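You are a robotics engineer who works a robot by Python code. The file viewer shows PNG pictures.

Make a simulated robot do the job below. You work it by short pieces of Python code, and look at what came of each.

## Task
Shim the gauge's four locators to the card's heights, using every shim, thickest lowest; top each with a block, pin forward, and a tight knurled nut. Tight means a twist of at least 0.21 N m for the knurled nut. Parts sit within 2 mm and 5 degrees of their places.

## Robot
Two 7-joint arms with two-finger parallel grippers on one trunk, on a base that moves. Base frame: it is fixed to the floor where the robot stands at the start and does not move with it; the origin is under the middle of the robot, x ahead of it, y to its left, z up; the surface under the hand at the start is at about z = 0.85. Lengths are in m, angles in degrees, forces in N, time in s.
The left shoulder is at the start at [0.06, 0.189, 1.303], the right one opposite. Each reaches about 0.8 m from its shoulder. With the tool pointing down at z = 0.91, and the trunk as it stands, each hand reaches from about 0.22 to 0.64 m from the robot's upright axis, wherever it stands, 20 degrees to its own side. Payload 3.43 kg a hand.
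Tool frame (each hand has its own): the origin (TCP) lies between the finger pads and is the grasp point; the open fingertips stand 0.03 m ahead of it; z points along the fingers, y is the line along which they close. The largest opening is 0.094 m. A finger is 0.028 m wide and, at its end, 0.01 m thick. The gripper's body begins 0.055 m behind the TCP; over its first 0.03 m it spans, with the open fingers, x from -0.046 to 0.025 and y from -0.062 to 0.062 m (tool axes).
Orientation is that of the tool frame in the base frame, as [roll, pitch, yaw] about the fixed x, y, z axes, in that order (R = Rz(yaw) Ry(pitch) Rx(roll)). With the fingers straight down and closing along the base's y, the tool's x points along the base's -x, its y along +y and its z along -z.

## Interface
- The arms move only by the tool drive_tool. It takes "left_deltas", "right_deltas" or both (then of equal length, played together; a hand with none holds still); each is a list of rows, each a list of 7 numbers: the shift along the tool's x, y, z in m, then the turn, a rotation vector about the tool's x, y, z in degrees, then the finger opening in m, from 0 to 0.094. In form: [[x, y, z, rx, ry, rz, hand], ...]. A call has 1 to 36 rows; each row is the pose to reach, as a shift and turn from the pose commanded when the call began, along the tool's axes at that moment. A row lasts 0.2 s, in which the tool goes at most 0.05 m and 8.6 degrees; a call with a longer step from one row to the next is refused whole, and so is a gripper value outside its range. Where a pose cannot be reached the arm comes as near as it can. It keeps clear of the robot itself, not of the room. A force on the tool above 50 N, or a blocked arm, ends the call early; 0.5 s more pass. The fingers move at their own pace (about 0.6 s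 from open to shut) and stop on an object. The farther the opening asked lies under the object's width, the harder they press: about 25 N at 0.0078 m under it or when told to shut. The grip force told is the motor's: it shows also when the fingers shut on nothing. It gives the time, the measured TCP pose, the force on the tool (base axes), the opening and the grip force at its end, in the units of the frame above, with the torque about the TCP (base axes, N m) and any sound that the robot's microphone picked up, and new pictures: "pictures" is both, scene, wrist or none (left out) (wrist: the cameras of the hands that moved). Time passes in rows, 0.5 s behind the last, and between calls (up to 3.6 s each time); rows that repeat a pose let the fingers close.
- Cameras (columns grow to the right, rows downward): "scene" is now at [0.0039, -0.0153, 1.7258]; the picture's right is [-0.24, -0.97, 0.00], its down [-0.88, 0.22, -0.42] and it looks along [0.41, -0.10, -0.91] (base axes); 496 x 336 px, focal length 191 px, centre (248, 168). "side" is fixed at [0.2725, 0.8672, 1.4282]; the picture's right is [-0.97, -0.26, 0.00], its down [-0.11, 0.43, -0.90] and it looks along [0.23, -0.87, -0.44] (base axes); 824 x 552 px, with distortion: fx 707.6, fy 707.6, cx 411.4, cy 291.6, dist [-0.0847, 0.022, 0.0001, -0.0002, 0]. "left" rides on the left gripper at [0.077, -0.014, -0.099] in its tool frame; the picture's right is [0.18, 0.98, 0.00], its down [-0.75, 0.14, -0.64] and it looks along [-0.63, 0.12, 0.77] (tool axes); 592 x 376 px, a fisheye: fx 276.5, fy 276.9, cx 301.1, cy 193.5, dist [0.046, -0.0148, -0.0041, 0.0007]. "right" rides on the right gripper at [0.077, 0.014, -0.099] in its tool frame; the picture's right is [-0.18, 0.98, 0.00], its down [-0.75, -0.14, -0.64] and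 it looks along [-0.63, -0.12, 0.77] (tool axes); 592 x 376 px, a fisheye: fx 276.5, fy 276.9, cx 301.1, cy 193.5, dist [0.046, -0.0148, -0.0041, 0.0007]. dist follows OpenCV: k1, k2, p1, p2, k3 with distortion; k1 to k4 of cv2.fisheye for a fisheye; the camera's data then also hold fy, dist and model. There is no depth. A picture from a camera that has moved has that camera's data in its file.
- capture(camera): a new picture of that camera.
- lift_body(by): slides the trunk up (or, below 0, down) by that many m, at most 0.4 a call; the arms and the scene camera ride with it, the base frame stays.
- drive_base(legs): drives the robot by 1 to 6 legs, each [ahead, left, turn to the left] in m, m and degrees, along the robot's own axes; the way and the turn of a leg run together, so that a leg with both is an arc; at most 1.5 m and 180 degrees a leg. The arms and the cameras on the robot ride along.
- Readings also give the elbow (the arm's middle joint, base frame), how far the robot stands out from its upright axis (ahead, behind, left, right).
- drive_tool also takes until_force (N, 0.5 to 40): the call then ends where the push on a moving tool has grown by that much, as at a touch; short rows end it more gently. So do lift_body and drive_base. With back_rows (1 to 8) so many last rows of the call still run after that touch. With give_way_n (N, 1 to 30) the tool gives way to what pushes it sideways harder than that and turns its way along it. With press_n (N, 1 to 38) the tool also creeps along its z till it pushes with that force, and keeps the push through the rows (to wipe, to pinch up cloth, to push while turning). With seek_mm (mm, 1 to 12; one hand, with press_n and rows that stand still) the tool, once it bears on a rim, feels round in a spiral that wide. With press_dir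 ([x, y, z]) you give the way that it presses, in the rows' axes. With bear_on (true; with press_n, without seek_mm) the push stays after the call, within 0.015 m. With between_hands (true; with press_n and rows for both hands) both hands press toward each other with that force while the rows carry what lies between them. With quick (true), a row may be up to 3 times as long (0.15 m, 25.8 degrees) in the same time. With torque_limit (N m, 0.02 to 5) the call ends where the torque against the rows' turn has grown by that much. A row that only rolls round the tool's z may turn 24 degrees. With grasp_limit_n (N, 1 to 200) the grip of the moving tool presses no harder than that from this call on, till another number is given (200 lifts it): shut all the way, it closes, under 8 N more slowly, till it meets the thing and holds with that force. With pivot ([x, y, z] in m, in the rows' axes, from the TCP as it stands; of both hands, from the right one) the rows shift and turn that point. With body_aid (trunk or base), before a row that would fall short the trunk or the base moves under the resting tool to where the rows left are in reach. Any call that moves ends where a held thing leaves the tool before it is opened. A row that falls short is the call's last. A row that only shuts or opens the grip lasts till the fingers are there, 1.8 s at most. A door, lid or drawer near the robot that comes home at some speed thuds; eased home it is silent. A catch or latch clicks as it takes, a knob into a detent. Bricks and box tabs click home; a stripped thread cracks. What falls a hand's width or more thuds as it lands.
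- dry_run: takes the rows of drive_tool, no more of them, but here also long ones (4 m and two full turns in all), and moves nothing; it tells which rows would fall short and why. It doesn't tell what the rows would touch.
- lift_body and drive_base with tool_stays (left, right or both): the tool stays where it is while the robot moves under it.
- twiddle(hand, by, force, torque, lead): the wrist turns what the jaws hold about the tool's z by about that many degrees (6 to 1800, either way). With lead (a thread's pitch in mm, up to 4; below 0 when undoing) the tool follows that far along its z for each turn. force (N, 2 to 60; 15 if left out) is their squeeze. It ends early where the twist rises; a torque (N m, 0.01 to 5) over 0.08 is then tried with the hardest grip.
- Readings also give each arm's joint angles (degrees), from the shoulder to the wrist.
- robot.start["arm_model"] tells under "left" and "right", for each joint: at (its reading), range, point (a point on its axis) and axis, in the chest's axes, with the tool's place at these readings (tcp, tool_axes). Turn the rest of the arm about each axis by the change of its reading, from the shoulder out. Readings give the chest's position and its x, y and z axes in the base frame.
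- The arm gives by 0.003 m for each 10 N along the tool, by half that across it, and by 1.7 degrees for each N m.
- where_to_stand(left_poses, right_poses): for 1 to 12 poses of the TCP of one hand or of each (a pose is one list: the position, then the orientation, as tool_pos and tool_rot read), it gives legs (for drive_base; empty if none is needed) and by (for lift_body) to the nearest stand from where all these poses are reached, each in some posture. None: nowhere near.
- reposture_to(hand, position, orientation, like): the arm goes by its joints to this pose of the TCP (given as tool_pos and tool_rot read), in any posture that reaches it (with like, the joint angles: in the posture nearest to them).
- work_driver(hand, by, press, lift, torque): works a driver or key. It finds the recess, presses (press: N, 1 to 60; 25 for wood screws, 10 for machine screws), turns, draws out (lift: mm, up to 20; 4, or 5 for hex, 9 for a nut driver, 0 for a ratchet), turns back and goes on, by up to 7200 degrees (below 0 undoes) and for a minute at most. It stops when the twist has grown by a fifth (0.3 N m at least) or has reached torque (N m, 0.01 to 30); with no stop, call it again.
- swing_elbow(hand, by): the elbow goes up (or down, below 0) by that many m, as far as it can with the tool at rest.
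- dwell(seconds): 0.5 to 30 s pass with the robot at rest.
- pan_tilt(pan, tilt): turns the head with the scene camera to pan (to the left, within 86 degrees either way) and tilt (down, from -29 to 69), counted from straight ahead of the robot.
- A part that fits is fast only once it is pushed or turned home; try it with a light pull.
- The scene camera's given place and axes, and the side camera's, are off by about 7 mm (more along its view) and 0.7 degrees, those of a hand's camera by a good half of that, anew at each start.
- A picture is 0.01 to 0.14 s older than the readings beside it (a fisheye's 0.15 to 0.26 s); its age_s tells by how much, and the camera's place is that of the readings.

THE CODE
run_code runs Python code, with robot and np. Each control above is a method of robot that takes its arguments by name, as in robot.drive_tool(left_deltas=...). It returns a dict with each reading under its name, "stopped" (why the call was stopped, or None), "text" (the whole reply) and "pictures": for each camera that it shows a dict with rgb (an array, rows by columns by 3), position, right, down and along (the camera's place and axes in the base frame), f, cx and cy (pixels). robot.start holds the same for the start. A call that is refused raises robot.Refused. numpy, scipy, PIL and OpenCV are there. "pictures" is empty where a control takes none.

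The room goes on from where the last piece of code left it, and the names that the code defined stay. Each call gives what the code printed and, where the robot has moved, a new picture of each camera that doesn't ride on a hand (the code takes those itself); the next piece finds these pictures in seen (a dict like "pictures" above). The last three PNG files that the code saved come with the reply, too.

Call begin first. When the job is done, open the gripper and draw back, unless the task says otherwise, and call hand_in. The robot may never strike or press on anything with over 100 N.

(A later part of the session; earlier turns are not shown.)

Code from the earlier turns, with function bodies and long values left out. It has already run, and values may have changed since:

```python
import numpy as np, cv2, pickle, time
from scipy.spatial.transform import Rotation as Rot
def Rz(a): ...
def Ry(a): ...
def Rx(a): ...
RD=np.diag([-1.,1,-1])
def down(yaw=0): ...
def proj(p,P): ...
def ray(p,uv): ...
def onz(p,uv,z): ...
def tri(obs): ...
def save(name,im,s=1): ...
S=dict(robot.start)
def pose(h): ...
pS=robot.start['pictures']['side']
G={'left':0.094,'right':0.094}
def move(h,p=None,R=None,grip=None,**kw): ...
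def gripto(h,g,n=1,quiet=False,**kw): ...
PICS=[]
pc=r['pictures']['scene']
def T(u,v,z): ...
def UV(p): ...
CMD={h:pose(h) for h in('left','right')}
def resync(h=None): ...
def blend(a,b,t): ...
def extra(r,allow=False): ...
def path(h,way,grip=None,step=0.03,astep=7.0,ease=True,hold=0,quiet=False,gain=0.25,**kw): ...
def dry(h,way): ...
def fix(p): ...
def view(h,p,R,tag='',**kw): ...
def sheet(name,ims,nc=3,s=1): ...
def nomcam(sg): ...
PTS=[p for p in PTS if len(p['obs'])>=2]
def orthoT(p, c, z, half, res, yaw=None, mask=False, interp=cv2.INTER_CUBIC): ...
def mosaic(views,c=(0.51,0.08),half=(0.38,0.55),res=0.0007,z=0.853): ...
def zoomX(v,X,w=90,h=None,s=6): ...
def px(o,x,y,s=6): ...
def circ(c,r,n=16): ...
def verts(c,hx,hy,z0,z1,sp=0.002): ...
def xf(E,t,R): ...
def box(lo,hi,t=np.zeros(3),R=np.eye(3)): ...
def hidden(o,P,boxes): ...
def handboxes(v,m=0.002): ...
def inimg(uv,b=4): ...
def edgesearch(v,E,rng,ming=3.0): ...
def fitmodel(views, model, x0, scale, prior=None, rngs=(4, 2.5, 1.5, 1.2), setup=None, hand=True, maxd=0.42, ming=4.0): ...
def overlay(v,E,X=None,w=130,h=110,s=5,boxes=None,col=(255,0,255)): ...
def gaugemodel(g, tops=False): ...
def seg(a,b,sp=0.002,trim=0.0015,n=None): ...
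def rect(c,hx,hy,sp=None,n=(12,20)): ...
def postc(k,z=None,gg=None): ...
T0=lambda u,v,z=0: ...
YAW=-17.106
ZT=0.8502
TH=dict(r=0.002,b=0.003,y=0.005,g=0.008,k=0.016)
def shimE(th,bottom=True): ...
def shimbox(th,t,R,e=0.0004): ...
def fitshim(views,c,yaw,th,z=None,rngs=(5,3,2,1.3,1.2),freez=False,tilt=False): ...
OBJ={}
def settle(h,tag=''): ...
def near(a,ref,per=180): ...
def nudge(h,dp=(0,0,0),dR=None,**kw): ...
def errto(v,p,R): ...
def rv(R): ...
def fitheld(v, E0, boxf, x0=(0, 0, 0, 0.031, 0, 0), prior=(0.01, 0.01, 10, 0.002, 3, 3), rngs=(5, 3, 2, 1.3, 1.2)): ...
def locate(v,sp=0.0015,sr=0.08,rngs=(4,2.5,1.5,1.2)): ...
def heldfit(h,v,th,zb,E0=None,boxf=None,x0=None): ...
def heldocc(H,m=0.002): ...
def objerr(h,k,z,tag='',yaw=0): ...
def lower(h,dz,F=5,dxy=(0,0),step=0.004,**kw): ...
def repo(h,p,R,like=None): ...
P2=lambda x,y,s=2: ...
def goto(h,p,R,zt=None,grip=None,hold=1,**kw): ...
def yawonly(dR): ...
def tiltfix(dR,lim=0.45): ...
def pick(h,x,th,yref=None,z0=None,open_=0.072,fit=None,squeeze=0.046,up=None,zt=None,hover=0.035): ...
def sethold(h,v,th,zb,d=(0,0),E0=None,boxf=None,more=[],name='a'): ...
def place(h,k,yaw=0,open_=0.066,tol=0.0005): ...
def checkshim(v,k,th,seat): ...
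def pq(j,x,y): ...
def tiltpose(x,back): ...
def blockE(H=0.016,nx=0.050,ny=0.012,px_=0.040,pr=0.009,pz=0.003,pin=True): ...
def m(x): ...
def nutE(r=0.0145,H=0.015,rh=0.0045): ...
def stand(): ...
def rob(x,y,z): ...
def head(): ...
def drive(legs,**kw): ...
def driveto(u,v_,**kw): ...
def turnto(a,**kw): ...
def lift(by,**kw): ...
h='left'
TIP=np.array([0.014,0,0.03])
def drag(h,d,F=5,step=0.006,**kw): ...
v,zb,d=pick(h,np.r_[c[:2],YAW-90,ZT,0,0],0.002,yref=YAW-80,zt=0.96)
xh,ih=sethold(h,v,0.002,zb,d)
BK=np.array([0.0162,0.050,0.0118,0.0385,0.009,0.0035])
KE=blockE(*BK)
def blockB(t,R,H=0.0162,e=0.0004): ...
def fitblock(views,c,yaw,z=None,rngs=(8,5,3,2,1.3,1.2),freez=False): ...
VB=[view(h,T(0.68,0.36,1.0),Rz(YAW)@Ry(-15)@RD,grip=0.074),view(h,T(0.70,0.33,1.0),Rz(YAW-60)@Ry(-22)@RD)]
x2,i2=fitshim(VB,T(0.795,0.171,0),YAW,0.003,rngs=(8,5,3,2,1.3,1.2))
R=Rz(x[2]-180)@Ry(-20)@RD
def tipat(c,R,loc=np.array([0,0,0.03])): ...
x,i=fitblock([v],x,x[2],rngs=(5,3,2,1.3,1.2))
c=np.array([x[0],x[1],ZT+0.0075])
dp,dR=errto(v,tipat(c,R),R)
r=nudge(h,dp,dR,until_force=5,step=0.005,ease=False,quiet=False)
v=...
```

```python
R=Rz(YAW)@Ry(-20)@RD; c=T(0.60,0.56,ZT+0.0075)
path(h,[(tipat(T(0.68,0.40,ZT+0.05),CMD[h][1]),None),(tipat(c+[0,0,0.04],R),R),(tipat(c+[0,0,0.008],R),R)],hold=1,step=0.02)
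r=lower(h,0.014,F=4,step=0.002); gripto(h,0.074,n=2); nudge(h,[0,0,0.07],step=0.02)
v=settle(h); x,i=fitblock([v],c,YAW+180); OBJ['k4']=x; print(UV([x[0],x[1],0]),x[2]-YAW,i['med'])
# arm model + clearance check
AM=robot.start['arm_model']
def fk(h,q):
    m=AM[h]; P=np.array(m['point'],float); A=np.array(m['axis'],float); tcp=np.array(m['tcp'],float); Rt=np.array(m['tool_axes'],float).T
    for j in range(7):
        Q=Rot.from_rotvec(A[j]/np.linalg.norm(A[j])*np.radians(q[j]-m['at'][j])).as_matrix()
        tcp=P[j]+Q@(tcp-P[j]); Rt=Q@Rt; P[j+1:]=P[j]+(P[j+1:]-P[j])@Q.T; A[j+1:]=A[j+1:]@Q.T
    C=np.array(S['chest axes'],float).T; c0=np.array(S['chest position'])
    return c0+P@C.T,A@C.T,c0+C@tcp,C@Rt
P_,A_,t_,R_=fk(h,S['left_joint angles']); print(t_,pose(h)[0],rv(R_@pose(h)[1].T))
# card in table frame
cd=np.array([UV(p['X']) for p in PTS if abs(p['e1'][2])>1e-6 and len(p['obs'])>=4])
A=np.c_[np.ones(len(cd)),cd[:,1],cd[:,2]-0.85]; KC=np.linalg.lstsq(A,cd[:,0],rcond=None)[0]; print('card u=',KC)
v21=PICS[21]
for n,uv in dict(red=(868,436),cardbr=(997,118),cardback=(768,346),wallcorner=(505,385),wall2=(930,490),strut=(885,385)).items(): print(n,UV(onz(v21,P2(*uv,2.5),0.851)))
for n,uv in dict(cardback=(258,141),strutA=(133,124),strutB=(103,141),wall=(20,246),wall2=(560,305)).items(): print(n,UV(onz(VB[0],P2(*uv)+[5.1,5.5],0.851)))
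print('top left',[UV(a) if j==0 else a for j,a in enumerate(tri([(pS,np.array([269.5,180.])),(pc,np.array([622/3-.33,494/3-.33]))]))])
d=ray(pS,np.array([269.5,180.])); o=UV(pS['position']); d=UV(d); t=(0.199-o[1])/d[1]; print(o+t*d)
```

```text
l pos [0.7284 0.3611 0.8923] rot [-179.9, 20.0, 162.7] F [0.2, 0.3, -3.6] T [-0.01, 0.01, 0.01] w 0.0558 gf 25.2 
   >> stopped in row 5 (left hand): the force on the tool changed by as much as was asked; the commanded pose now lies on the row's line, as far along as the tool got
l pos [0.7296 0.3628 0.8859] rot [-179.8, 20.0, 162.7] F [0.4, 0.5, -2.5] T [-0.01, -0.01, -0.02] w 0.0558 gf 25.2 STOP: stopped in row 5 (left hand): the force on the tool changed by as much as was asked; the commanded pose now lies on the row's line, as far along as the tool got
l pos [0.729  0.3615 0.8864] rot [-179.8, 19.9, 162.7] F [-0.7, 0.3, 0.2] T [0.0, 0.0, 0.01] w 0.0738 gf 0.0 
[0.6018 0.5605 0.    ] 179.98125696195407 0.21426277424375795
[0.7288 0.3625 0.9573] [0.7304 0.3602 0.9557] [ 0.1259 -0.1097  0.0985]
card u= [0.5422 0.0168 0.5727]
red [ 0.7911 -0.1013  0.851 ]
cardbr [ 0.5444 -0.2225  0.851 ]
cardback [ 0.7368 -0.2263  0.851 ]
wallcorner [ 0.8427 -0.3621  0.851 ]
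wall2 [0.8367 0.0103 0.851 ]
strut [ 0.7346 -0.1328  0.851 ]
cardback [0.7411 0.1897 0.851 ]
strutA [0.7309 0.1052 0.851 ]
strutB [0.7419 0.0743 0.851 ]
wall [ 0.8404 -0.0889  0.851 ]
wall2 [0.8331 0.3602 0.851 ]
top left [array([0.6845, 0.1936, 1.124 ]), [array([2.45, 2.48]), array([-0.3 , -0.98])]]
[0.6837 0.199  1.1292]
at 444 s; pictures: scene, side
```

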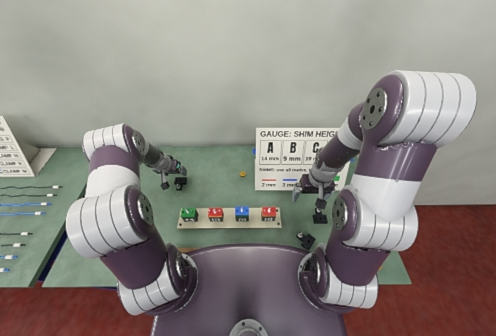

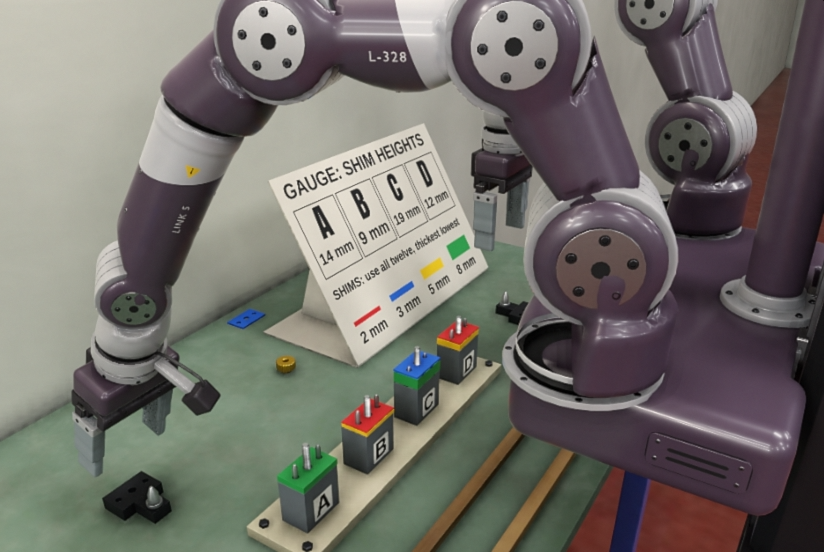

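```python
lib7=r'''
def boxpts(lo,hi,sp=0.012):
    g_=[np.linspace(a,b,max(2,int(np.ceil((b-a)/sp))+1)) for a,b in zip(lo,hi)]
    return np.stack(np.meshgrid(*g_,indexing='ij'),-1).reshape(-1,3)
def handpts(h,w):
    sg=-1 if h=='left' else 1; o={}
    o['fing']=(np.vstack([boxpts([-.014,-w/2-.01,0],[.014,w/2+.01,.03]),boxpts([-.015,-w/2-.02,-.055],[.015,w/2+.02,.003])]),0)
    o['body']=(np.vstack([boxpts([-.025,-.062,-.085],[.025,.062,-.055]),boxpts([-.027,-.052,-.12],[.027,.052,-.07]),boxpts([-.047,-.03,-.12],[0,.03,-.065])]),0)
    o['flange']=(np.c_[np.zeros((8,2)),np.linspace(-.13,-.19,8)],0.038)
    o['wrist']=(np.array([[0,0,-.205]]),0.052)
    o['cam']=(np.array([[.086,.016*sg,-.11]]),0.028)
    o['rod']=(np.array([[.05,.01*sg,-.135],[.07,.013*sg,-.125],[.07,.013*sg,-.15]]),0.012)
    return o
def _obst():
    vv=np.arange(-0.225,0.2001,0.005)
    zz=np.arange(0.85,1.1281,0.005); V,Z=np.meshgrid(vv,zz); card=np.c_[(0.542+0.0168*V+0.573*(Z-0.85)).ravel(),V.ravel(),Z.ravel()]
    W=[]
    for z in np.arange(0.85,WEDGE[1],0.005):
        u0=0.542+0.573*(z-0.85); u1=0.735+(WEDGE[0]-0.735)*(z-0.85)/(WEDGE[1]-0.85)
        W+=[(u1,v,z) for v in np.arange(-0.135,0.1101,0.005)]+[(u,v,z) for u in np.arange(u0,u1,0.005) for v in(-0.135,0.11)]
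    from scipy.spatial import cKDTree
    return dict(card=cKDTree(card),wedge=cKDTree(np.array(W)))
WEDGE=(0.665,1.06); OBST=_obst()
def clear(h,p,R,w=None,q=None,show=True):
    parts={k:((P@R.T+p),r) for k,(P,r) in handpts(h,G[h] if w is None else w).items()}
    if q is not None:
        P,A,_,_=fk(h,q); L=lambda a,b:a+(b-a)*np.linspace(0,1,12)[:,None]
        parts['fore']=(L(P[5],P[4]),0.045); parts['upper']=(np.vstack([L(P[4],P[3]),L(P[3],P[2]),L(P[2],P[1])]),0.068)
    out={}
    for k,(P,r) in parts.items():
        Q=P@Rz(-YAW).T
        d=dict(wall=(0.833-Q[:,0]).min()-r,card=OBST['card'].query(Q)[0].min()-r,wedge=OBST['wedge'].query(Q)[0].min()-r)
        if k!='fing': d['table']=(Q[:,2]-ZT).min()-r
        for o,val in d.items():
            if o not in out or val<out[o][0]: out[o]=(round(float(val),3),k)
    if show: print('  clear',out)
    return out
def clearnow(h): return clear(h,*pose(h),q=S[h+'_joint angles'])
def lean(yaw,a,roll=0): return Rz(YAW+yaw)@Ry(-a)@Rx(roll)@RD
'''
open('lib7.py','w').write(lib7); exec(lib7)
def nutE(r=0.0143,H=0.017,rh=0.005): return np.vstack([circ([0,0,H],r,40),circ([0,0,H],rh,20),circ([0,0,0],r,40)])
def nutB(t,R,r=0.0143,H=0.017):
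    a=r*0.96; return [box([-a*0.92,-a*0.38,-0.001],[a*0.92,a*0.38,H-0.0004],t,R@Rz(k)) for k in(0,45,90,135)]
def m(x):
    t=np.array([x[0],x[1],ZT]); return xf(nutE(*x[2:]),t,np.eye(3)),nutB(t,np.eye(3),x[2],x[3])
for vs,c in (([PICS[i] for i in(38,39,40,87,15)],T(0.435,-0.324,0)),([PICS[i] for i in(75,76,77)],T(0.215,-0.259,0))):
    x,i=fitmodel(vs,m,[c[0],c[1],0.0143,0.017,0.005],[1e-3]*5,rngs=(10,7,5,3,2,1.5)); print(UV([x[0],x[1],0]),x[2:]*1000,i['med'])
    sheet('a' if c[1]<-0.4 else 'b',[overlay(q,m(x)[0],None,90,90,4,m(x)[1]) for q in vs],5)
for yw,a in ((-60,20),(-75,20)):
    R=lean(yw,a); clear(h,tipat(T(0.635,0.255,ZT+0.008),R),R,0.045)
for yw,a in ((-35,40),(-45,35),(-45,30),(-55,35)):
    R=lean(yw,a); p=tipat(T(0.793,0.183,ZT+0.003),R,TIP); print(yw,a,UV(p-R[:,2]*0.205)); clear(h,p,R,0.004); dry(h,[(T(0.62,0.4,1.0),R),(p+T(-0.05,0.1,0.03),R),(p,R)])
```

```text
[ 0.432  -0.3203  0.    ] [13.8973 17.2838  4.6085] 0.44753194187565115
[ 0.2125 -0.2561  0.    ] [14.4582 12.2118  4.6422] 0.6290871477528593
  clear {'wall': (0.147, 'body'), 'card': (0.03, 'body'), 'wedge': (0.117, 'fing'), 'table': (0.079, 'body')}
  clear {'wall': (0.14, 'body'), 'card': (0.036, 'body'), 'wedge': (0.124, 'fing'), 'table': (0.079, 'body')}
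-35 40 [0.678  0.2635 1.0422]
  clear {'wall': (0.016, 'fing'), 'card': (0.014, 'wrist'), 'wedge': (0.047, 'body'), 'table': (0.036, 'cam')}
every row is in reach
-45 35 [0.7058 0.2702 1.0537]
  clear {'wall': (0.008, 'body'), 'card': (0.028, 'wrist'), 'wedge': (0.052, 'body'), 'table': (0.048, 'cam')}
left hand would fall short: row 3 (row 3: the arm is stretched; short by 0.009 m and 0.0 degrees; the last pose is in reach with the trunk moved by -0.05 m; with body_aid the robot looks for a place from which the rows are in reach)
-45 30 [0.7185 0.2575 1.0637]
  clear {'wall': (0.002, 'body'), 'card': (0.02, 'wrist'), 'wedge': (0.052, 'body'), 'table': (0.06, 'cam')}
left hand would fall short: row 3 (row 3: the arm is stretched; short by 0.026 m and 0.0 degrees; the last pose is in reach with the trunk moved by -0.1 m; with body_aid the robot looks for a place from which the rows are in reach)
-55 35 [0.7223 0.284  1.0537]
  clear {'wall': (-0.001, 'body'), 'card': (0.047, 'wrist'), 'wedge': (0.058, 'body'), 'table': (0.048, 'cam')}
left hand would fall short: row 3 (row 3: the arm is stretched; short by 0.024 m and 0.0 degrees; the last pose is in reach with the trunk moved by -0.1 m; with body_aid the robot looks for a place from which the rows are in reach)
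at 444 s; pictures: scene, side, a.png, b.png
```

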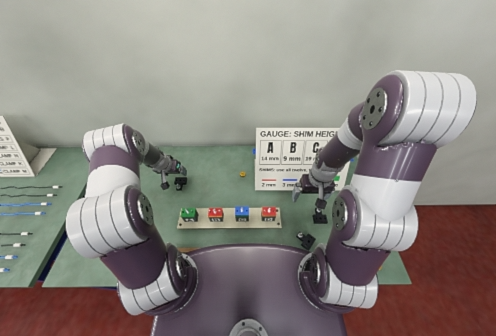

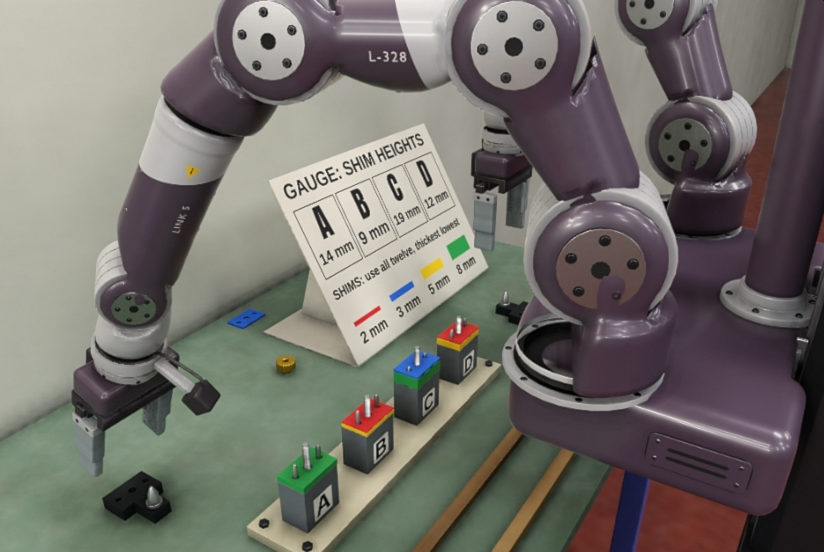

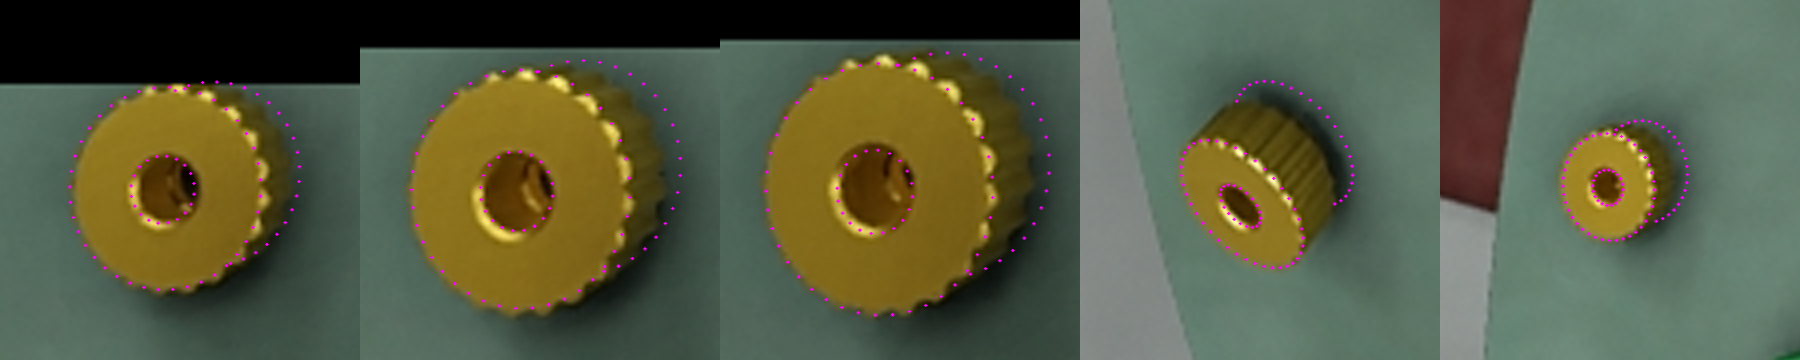

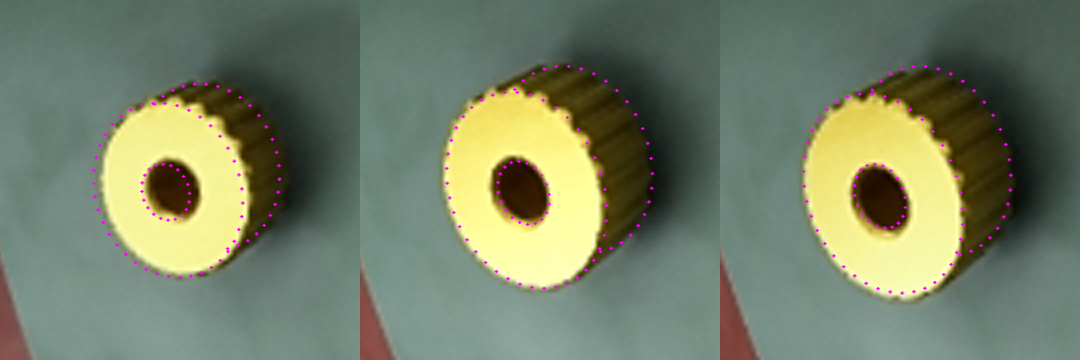

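```python
NH=0.017
NE=np.vstack([circ([0,0,NH],0.0138,44),circ([0,0,NH],0.0049,24)])
def fitnut(views,c,z=None,rngs=(8,5,3,2,1.5,1.3),freez=False):
    z=ZT if z is None else z
    def m(x):
        t=np.array([x[0],x[1],x[2]]); return xf(NE,t,np.eye(3)),[]
    x,i=fitmodel(views,m,[c[0],c[1],z],[1e-3]*3,prior=[.02,.02,0.01 if freez else 1e-5],rngs=rngs)
    i['E'],i['B']=m(x); return np.r_[x[:2],0,x[2],0,0],i
def goldblob(v,c,rad=40):
    uv=proj(v,c); hsv=cv2.cvtColor(v['rgb'],cv2.COLOR_RGB2HSV)
    mk=((hsv[...,0]>12)&(hsv[...,0]<34)&(hsv[...,1]>90)&(hsv[...,2]>25)).astype(np.uint8)
    mk=cv2.morphologyEx(mk,cv2.MORPH_CLOSE,np.ones((5,5),np.uint8))
    n,lab,st,cen=cv2.connectedComponentsWithStats(mk)
    j=min([j for j in range(1,n) if st[j,4]>150],key=lambda j:np.linalg.norm(cen[j]-uv))
    cn=cv2.findContours((lab==j).astype(np.uint8),cv2.RETR_EXTERNAL,cv2.CHAIN_APPROX_NONE)[0][0]; M=cv2.moments(cn)
    return np.array([M['m10']/M['m00'],M['m01']/M['m00']])
def findnut(v,c):
    c0=onz(v,goldblob(v,np.r_[c[:2],ZT+0.011]),ZT+0.011); return fitnut([v],c0,rngs=(5,3,2,1.5,1.3))
x,i=findnut(VB[1],T(0.635,0.255,0)); print(UV([x[0],x[1],0]),i['med'])
R=lean(-70,20); c=np.array([x[0],x[1],ZT+0.009])
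path(h,[(T(0.60,0.40,0.99),lean(-50,20),0.046),(tipat(c+T(-0.01,0.04,0.07),R),R),(tipat(c+[0,0,0.035],R),R)],hold=1); clearnow(h)
v=settle(h); x,i=findnut(v,c); print(UV([x[0],x[1],0]),i['med']); save('a',overlay(v,i['E'],None,200,150,4))
c=np.array([x[0],x[1],ZT+0.0085])+Rz(YAW-70)@np.array([0.001,0,0]); dp,dR=errto(v,tipat(c,R),R); r=nudge(h,dp,dR,until_force=5,step=0.005,ease=False,quiet=False)
if not r['stopped'] and not r['short']:
    gripto(h,0.018,n=2)
    nudge(h,T(-0.005,0.015,0.03),step=0.01); v=settle(h); save('b',v['rgb'],2); print(S['left_mean force'])
```

```text
[0.6354 0.2549 0.    ] 0.1915712260950166
l pos [0.6817 0.0649 0.9235] rot [-179.9, 19.9, 93.2] F [-0.5, 0.0, -1.0] T [0.04, -0.02, 0.03] w 0.0454 gf 0.1 
  clear {'wall': (0.141, 'body'), 'card': (0.034, 'fing'), 'wedge': (0.119, 'fing'), 'table': (0.116, 'body')}
[0.6373 0.2543 0.    ] 0.22448458717497155
l pos [0.6828 0.0644 0.8866] rot [-179.7, 19.9, 92.6] F [0.1, 0.5, -0.3] T [0.02, 0.01, 0.03] w 0.0454 gf 0.1 
l pos [0.6829 0.0655 0.8858] rot [179.7, 20.0, 92.5] F [0.4, -0.1, 0.2] T [0.0, -0.02, -0.05] w 0.0262 gf 20.9 
[0.44, 0.33, -0.35]
at 454 s; pictures: scene, side, a.png, b.png
```

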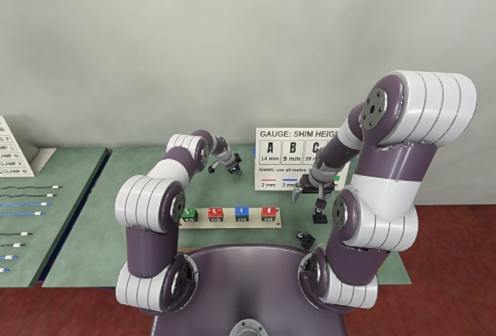

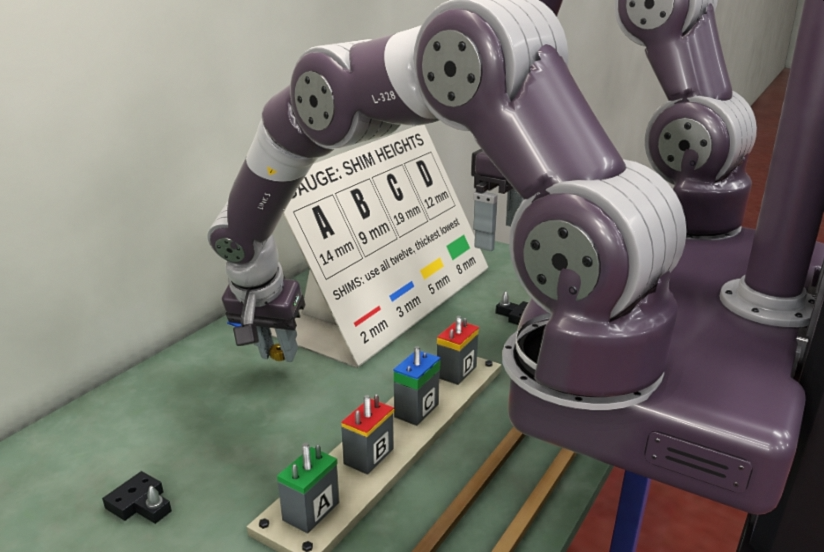

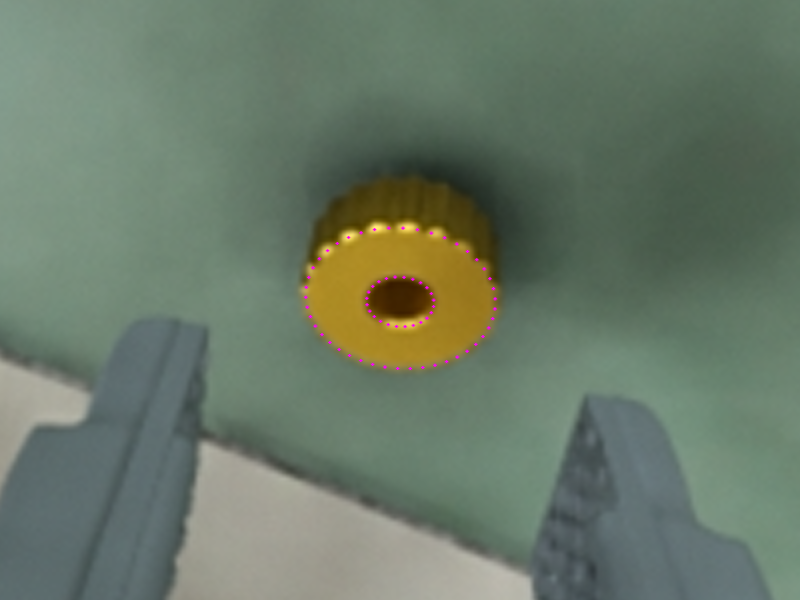

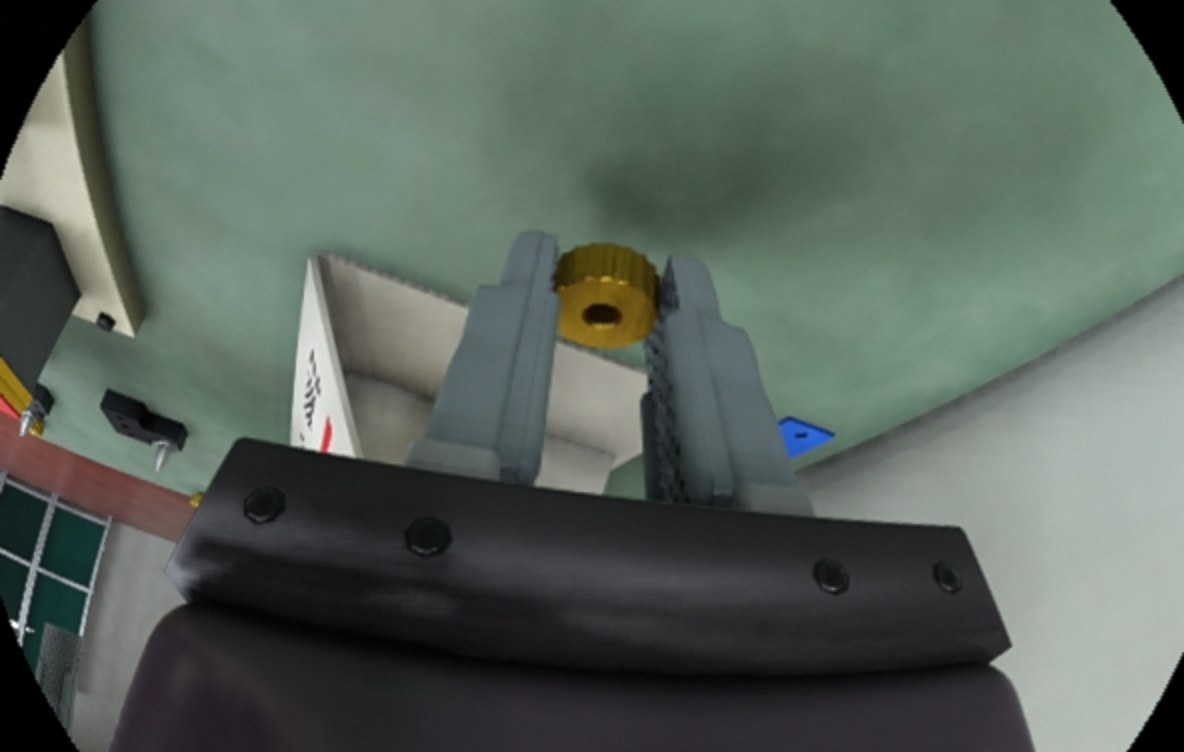

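```python
R=lean(-10,20); c=T(0.50,0.66,ZT+0.0085)
path(h,[(T(0.62,0.35,0.99),None),(T(0.60,0.60,0.99),R),(tipat(c+[0,0,0.06],R),R),(tipat(c+[0,0,0.007],R),R)],hold=1)
r=lower(h,0.012,F=3,step=0.0015); gripto(h,0.046,n=2); nudge(h,[0,0,0.06],step=0.02)
v=settle(h); x,i=findnut(v,c); OBJ['n4']=x; print(UV([x[0],x[1],0]),i['med']); save('a',overlay(v,i['E'],None,200,150,3))
R=lean(-42,40); p=tipat(T(0.792,0.184,ZT+0.003),R,TIP)
for q in (p,p+[0,0,0.012],p+T(-0.02,0.05,0.02)): clear(h,q,R,0.004)
dry(h,[(T(0.62,0.55,1.0),lean(-20,25)),(T(0.70,0.40,0.98),R),(p+T(-0.02,0.05,0.02),R),(p,R)])
path(h,[(T(0.50,0.66,1.0),None),(T(0.62,0.55,1.0),lean(-20,25),0.004),(T(0.70,0.40,0.98),R),(p+T(-0.02,0.06,0.02),R)],hold=1); print(S['left_joint angles']); clearnow(h)
v=settle(h); save('b',v['rgb'],2)
```

```text
l pos [0.6647 0.488  0.8939] rot [-179.6, 19.9, 152.8] F [0.5, -0.8, -1.1] T [0.0, 0.03, 0.0] w 0.0262 gf 21.2 
   >> stopped in row 8 (left hand): the force on the tool changed by as much as was asked; the commanded pose now lies on the row's line, as far along as the tool got
l pos [0.664  0.4882 0.8857] rot [-179.7, 19.9, 152.8] F [0.9, 0.1, 1.3] T [0.04, -0.01, 0.03] w 0.0262 gf 21.0 STOP: stopped in row 8 (left hand): the force on the tool changed by as much as was asked; the commanded pose now lies on the row's line, as far along as the tool got
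l pos [0.6637 0.4878 0.8856] rot [-179.6, 19.9, 152.8] F [1.0, -0.5, 0.5] T [0.04, -0.02, -0.01] w 0.0461 gf 0.2 
[0.5018 0.6604 0.    ] 0.31407226314332803
  clear {'wall': (0.017, 'fing'), 'card': (0.031, 'wrist'), 'wedge': (0.052, 'body'), 'table': (0.036, 'cam')}
  clear {'wall': (0.017, 'fing'), 'card': (0.029, 'wrist'), 'wedge': (0.054, 'body'), 'table': (0.048, 'cam')}
  clear {'wall': (0.037, 'fing'), 'card': (0.058, 'body'), 'wedge': (0.096, 'body'), 'table': (0.056, 'cam')}
every row is in reach
l pos [0.8059 0.0155 0.9051] rot [179.6, 40.0, 120.7] F [0.4, -0.2, 0.1] T [0.0, -0.01, 0.0] w 0.0043 gf 0.1 
[-8.8, 67.5, 36.8, 25.6, 55.7, 25.1, -79.8]
  clear {'wall': (0.037, 'fing'), 'card': (0.066, 'body'), 'wedge': (0.107, 'body'), 'table': (0.056, 'cam')}
at 473 s; pictures: scene, side, a.png, b.png
```

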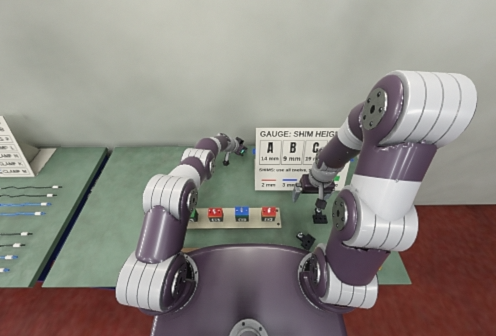

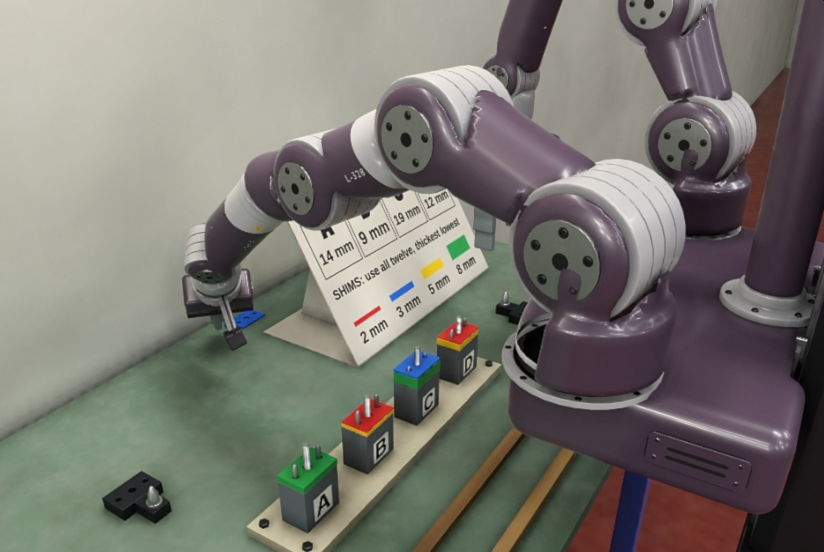

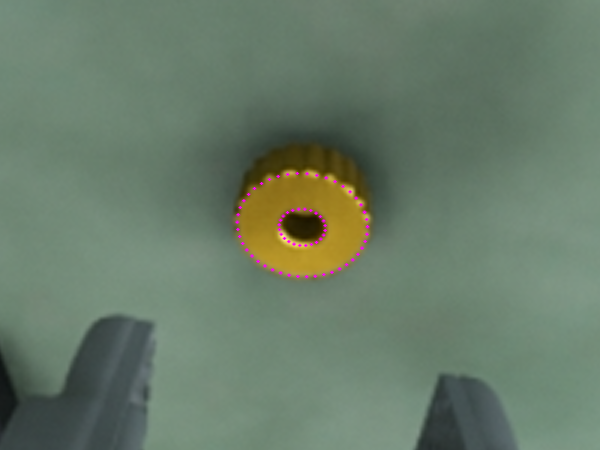

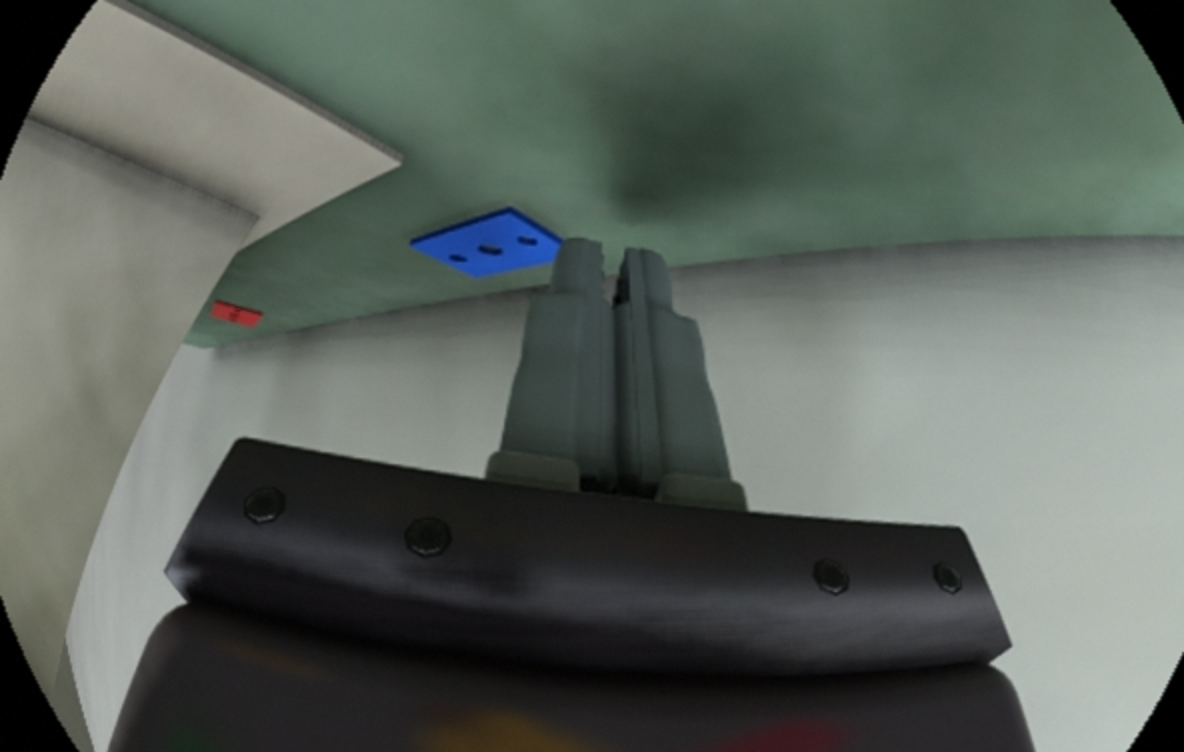

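```python
def onv(q,uv,vv):
    d=UV(ray(q,uv)); o=UV(q['position']); return o+d*(vv-o[1])/d[1]
for uv in ((68,636),(150,410),(237,253)): print('wedge edge',onv(v,P2(*uv),0.107),onv(v,P2(*uv),0.075))
x,i=fitshim([v],OBJ['b2'],OBJ['b2'][2],0.003); print(UV([x[0],x[1],0]),x[2]-YAW,i['med'])
r=move(h,p+[0,0,0.008],R,until_force=4,step=0.006,ease=False); clearnow(h)
v=settle(h); print('tip',UV(v['etp']+v['etR']@TIP))
if not r['stopped'] and not r['short']:
    r=lower(h,0.013,F=3,step=0.001); v=settle(h); print('tip',UV(v['etp']+v['etR']@TIP)); save('a',v['rgb'],2)
    if r['stopped']:
        drag(h,[0,0,0],hold=2,F=4); r=drag(h,T(-0.015,0.07,0),F=4); v=settle(h); save('b',v['rgb'],2)
```

```text
wedge edge [0.6832 0.107  1.0144] [0.6851 0.075  1.0267]
wedge edge [0.7071 0.107  0.9322] [0.7125 0.075  0.9321]
wedge edge [0.7253 0.107  0.8687] [0.7334 0.075  0.8591]
[0.7948 0.174  0.    ] 1.543790544824402 0.12094117171482184
l pos [ 0.8079 -0.0497  0.8952] rot [179.7, 40.0, 120.6] F [0.7, -0.7, 0.3] T [-0.01, 0.0, -0.01] w 0.0043 gf 0.1 
  clear {'wall': (0.016, 'fing'), 'card': (0.03, 'wrist'), 'wedge': (0.054, 'body'), 'table': (0.046, 'cam')}
tip [0.7926 0.1851 0.8625]
   >> stopped in row 12 (left hand): the force on the tool changed by as much as was asked; the commanded pose now lies on the row's line, as far along as the tool got
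l pos [ 0.8061 -0.05    0.8853] rot [179.7, 39.9, 120.7] F [-0.2, -1.3, 1.0] T [-0.03, 0.0, 0.03] w 0.0042 gf 0.1 STOP: stopped in row 12 (left hand): the force on the tool changed by as much as was asked; the commanded pose now lies on the row's line, as far along as the tool got
tip [0.7922 0.1836 0.853 ]
l pos [ 0.8061 -0.0499  0.8852] rot [179.5, 40.1, 120.6] F [0.6, -1.3, 5.0] T [-0.05, -0.01, -0.02] w 0.0042 gf 0.5 
l pos [0.8131 0.0193 0.8848] rot [179.6, 40.3, 120.6] F [-0.8, -1.3, 5.3] T [-0.11, 0.01, -0.02] w 0.0042 gf 0.0
at 485 s; pictures: scene, side, a.png, b.png
```

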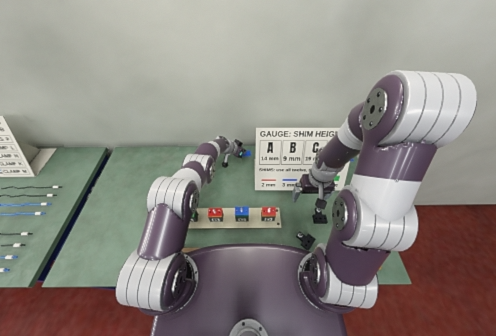

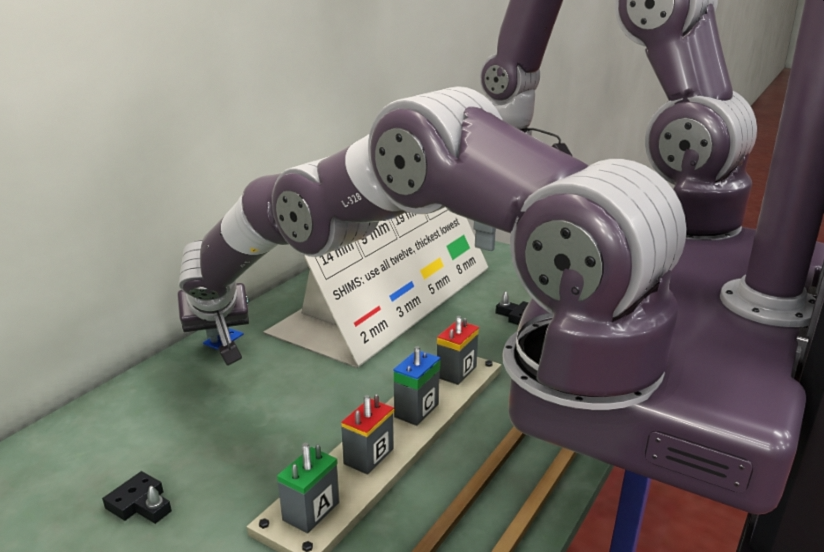

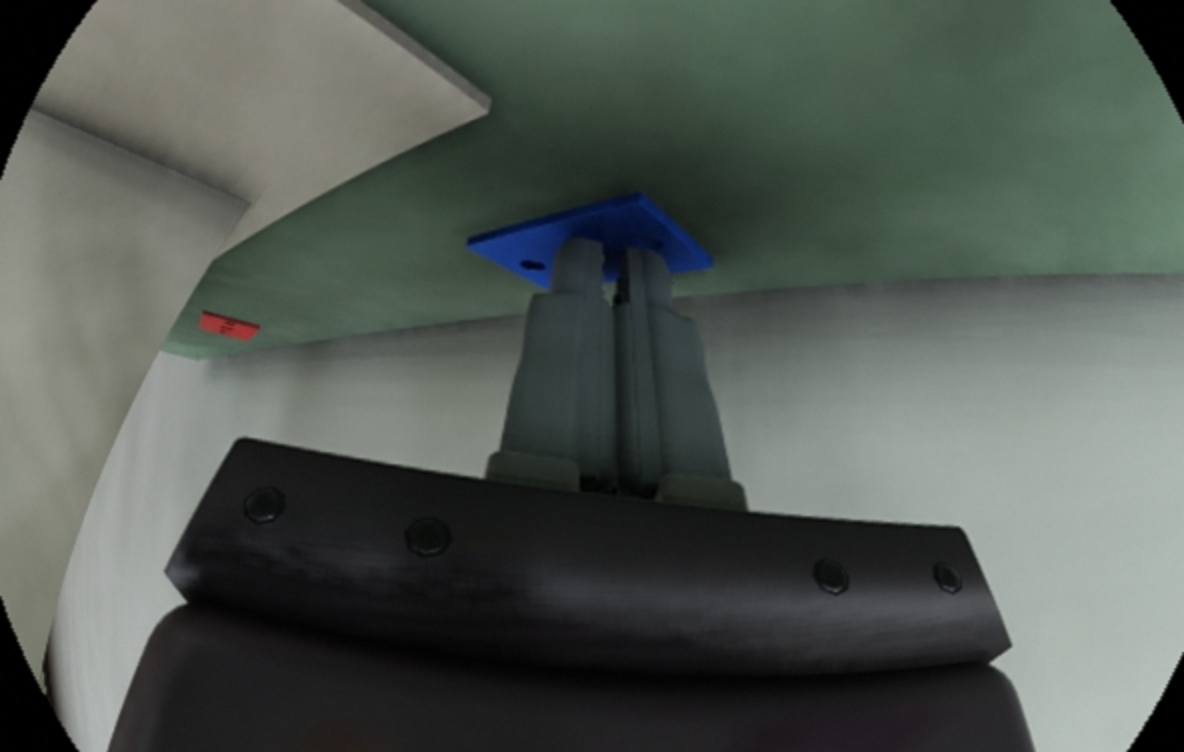

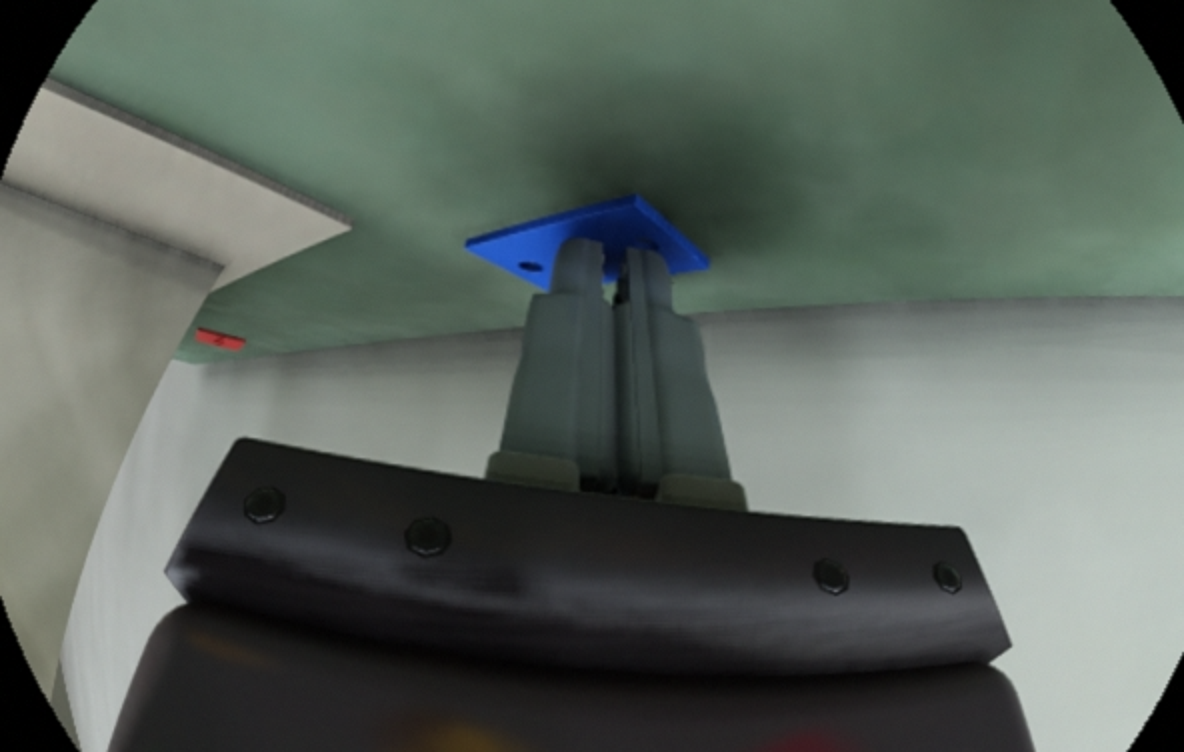

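```python
r=drag(h,T(-0.115,0.095,0),F=4,step=0.008); v=settle(h); tp_=v['etp']+v['etR']@TIP; print(UV(tp_))
nudge(h,[0,0,0.06],step=0.02)
c=tp_+T(0.002,-0.009,0)
move(h,np.r_[c[:2],0.96],down(YAW),grip=0.072,quiet=True); clearnow(h)
v,zb,d=pick(h,np.r_[c[:2],YAW+1.5,ZT,0,0],0.003,zt=0.96); xh,ih=sethold(h,v,0.003,zb,d); print(S['left_joint angles'])
if ih['med']<0.4 and S['left_gripper_width']>0.053:
    path(h,[(T(0.62,0.37,1.0),None),(T(0.52,0.42,1.04),down(YAW))],quiet=True)
    v,seat=place(h,'A'); checkshim(v,'A',0.003,seat)
```

```text
l pos [0.7301 0.1451 0.8853] rot [179.6, 40.3, 120.6] F [0.5, -1.1, 2.3] T [-0.06, -0.01, -0.01] w 0.0044 gf 0.1 
[0.6618 0.3484 0.8526]
  clear {'wall': (0.114, 'wrist'), 'card': (0.078, 'body'), 'wedge': (0.168, 'body'), 'table': (0.163, 'body')}
  seen [0.6672 0.3382] 5.3 45 0.39
Traceback (most recent call last):
  File "code49", line 6, in <module>
    v,zb,d=pick(h,np.r_[c[:2],YAW+1.5,ZT,0,0],0.003,zt=0.96); xh,ih=sethold(h,v,0.003,zb,d); print(S['left_joint angles'])
           ~~~~^^^^^^^^^^^^^^^^^^^^^^^^^^^^^^^^^^^^^^^^^^^^^
RuntimeError: bad fit
at 496 s; pictures: scene, side, p0.png
```

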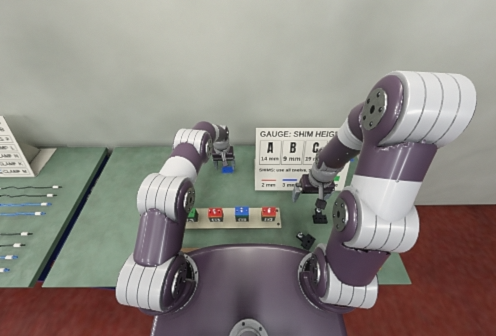

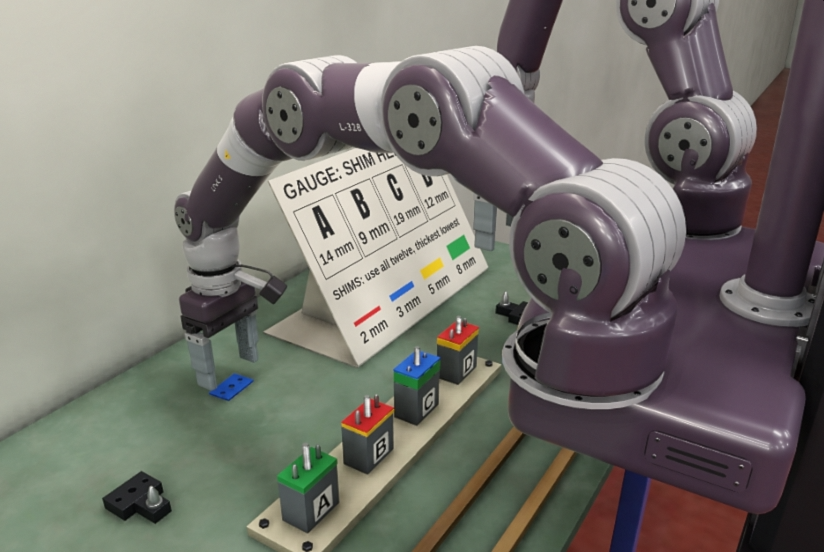

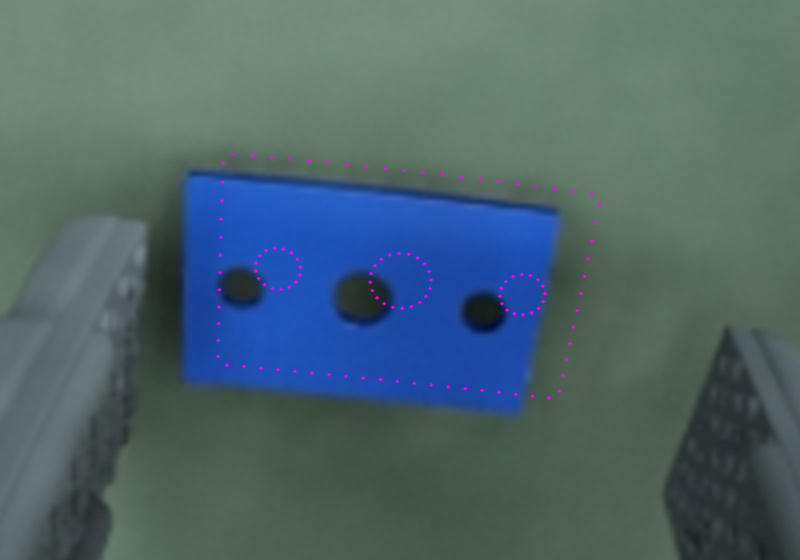

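```python
def findshim(v,c,col,half=0.06):
    th=TH[col]; res=0.0004
    im=orthoT(v,c,ZT+th,(half,half),res,yaw=0).astype(float); R_,G_,B_=im[...,0],im[...,1],im[...,2]
    mk={'b':(B_>G_*1.3)&(B_>R_*1.6)&(B_>40),'r':(R_>G_*1.6)&(R_>B_*1.6)&(R_>40)}[col].astype(np.uint8)
    cn=max(cv2.findContours(mk,cv2.RETR_EXTERNAL,cv2.CHAIN_APPROX_NONE)[0],key=cv2.contourArea)
    bp=cv2.boxPoints(cv2.minAreaRect(cn)); n=im.shape[0]
    W=np.c_[c[0]-(bp[:,1]-(n-1)/2)*res,c[1]-(bp[:,0]-(n-1)/2)*res]
    a,b=W[1]-W[0],W[2]-W[1]; s=a if np.linalg.norm(a)<np.linalg.norm(b) else b
    return fitshim([v],W.mean(0),near(np.degrees(np.arctan2(s[1],s[0])),YAW),th,rngs=(4,3,2,1.3,1.2))
x,i=findshim(PICS[-1],c,'b'); print(UV([x[0],x[1],0]),x[2]-YAW,i['n'],i['med'])
v,zb,d=pick(h,x,0.003,zt=0.915); xh,ih=sethold(h,v,0.003,zb,d); print(S['left_joint angles'])
if ih['med']<0.4 and S['left_gripper_width']>0.053:
    path(h,[(T(0.62,0.37,1.0),None),(T(0.52,0.42,1.04),down(YAW))],quiet=True)
    v,seat=place(h,'A'); checkshim(v,'A',0.003,seat)
```

```text
[0.6716 0.333  0.    ] 5.2400709297847285 116 0.10729801480153882
  seen [0.6727 0.3332] 5.2 116 0.11
  err [ 0.3  2.3 -5.5] [-0.13 -0.13  0.25]
   >> stopped in row 7 (left hand): the force on the tool changed by as much as was asked; the commanded pose now lies on the row's line, as far along as the tool got
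l pos [0.7409 0.1222 0.8799] rot [-179.8, -0.2, 168.3] F [-0.4, -0.7, 0.1] T [0.03, -0.02, 0.0] w 0.0721 gf 0.2 STOP: stopped in row 7 (left hand): the force on the tool changed by as much as was asked; the commanded pose now lies on the row's line, as far along as the tool got
  in tool [ 0.5 -1.4 29.5] F [-0.02, 0.33, 0.66]
l pos [0.741  0.1229 0.8811] rot [-179.8, -0.3, 168.3] F [-0.5, 0.1, 0.5] T [0.06, 0.03, 0.01] w 0.0547 gf 22.3 
  held [ 0.39  0.36 29.96] [ 0.16 -0.03 -0.12] 89 0.19 w 0.0547
[-9.2, 65.3, 21.3, 45.7, 0.5, 47.9, 14.2]
  loc [-0.22 -0.5   0.25] [-0.03 -0.07  0.02] 225 0.15 | obj err uvz [ 0.45 -0.25 -4.86] rot [ 0.08 -0.25  0.1 ]
  slip [ 0.1  -0.12] 0.31
  loc [ 0.01  0.16 -0.5 ] [ 0.01 -0.08  0.07] 225 0.14 | obj err uvz [-0.66 -0.38  0.7 ] rot [ 0.09 -0.24  0.1 ]
  loc [-0.31  0.72  0.56] [ 0.02 -0.07 -0.04] 227 0.14 | obj err uvz [0.3  0.62 0.44] rot [ 0.06 -0.25 -0.39]
  loc [-0.74  0.38 -0.12] [-0.01 -0.07  0.11] 228 0.15 | obj err uvz [0.21 0.56 0.3 ] rot [ 0.05 -0.31  0.12]
  loc [-0.28  0.66  0.88] [-0.05 -0.07  0.09] 226 0.15 | obj err uvz [-0.27  0.47  0.14] rot [ 0.04 -0.31  0.11]
  loc [-0.21  0.65  0.87] [-0.04 -0.06  0.1 ] 225 0.15 | obj err uvz [-0.33  0.46  0.14] rot [ 0.04 -0.32  0.11]
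   >> stopped in row 4 (left hand): the force on the tool changed by as much as was asked; the commanded pose now lies on the row's line, as far along as the tool got
l pos [0.5323 0.334  0.9864] rot [-179.9, -0.2, 163.2] F [0.2, 0.7, -0.8] T [-0.05, -0.01, -0.01] w 0.0547 gf 21.8 STOP: stopped in row 4 (left hand): the force on the tool changed by as much as was asked; the commanded pose now lies on the row's line, as far along as the tool got
  loc [-0.63 -0.31  0.24] [-0.02 -0.06  0.06] 226 0.16 | obj err uvz [ -0.09  -1.42 -28.82] rot [ 0.08 -0.12 -0.17]
Traceback (most recent call last):
  File "code50", line 15, in <module>
    v,seat=place(h,'A'); checkshim(v,'A',0.003,seat)
           ~~~~~^^^^^^^
RuntimeError: sits on the stud
at 519 s; pictures: scene, side, p0.png, a.png
```

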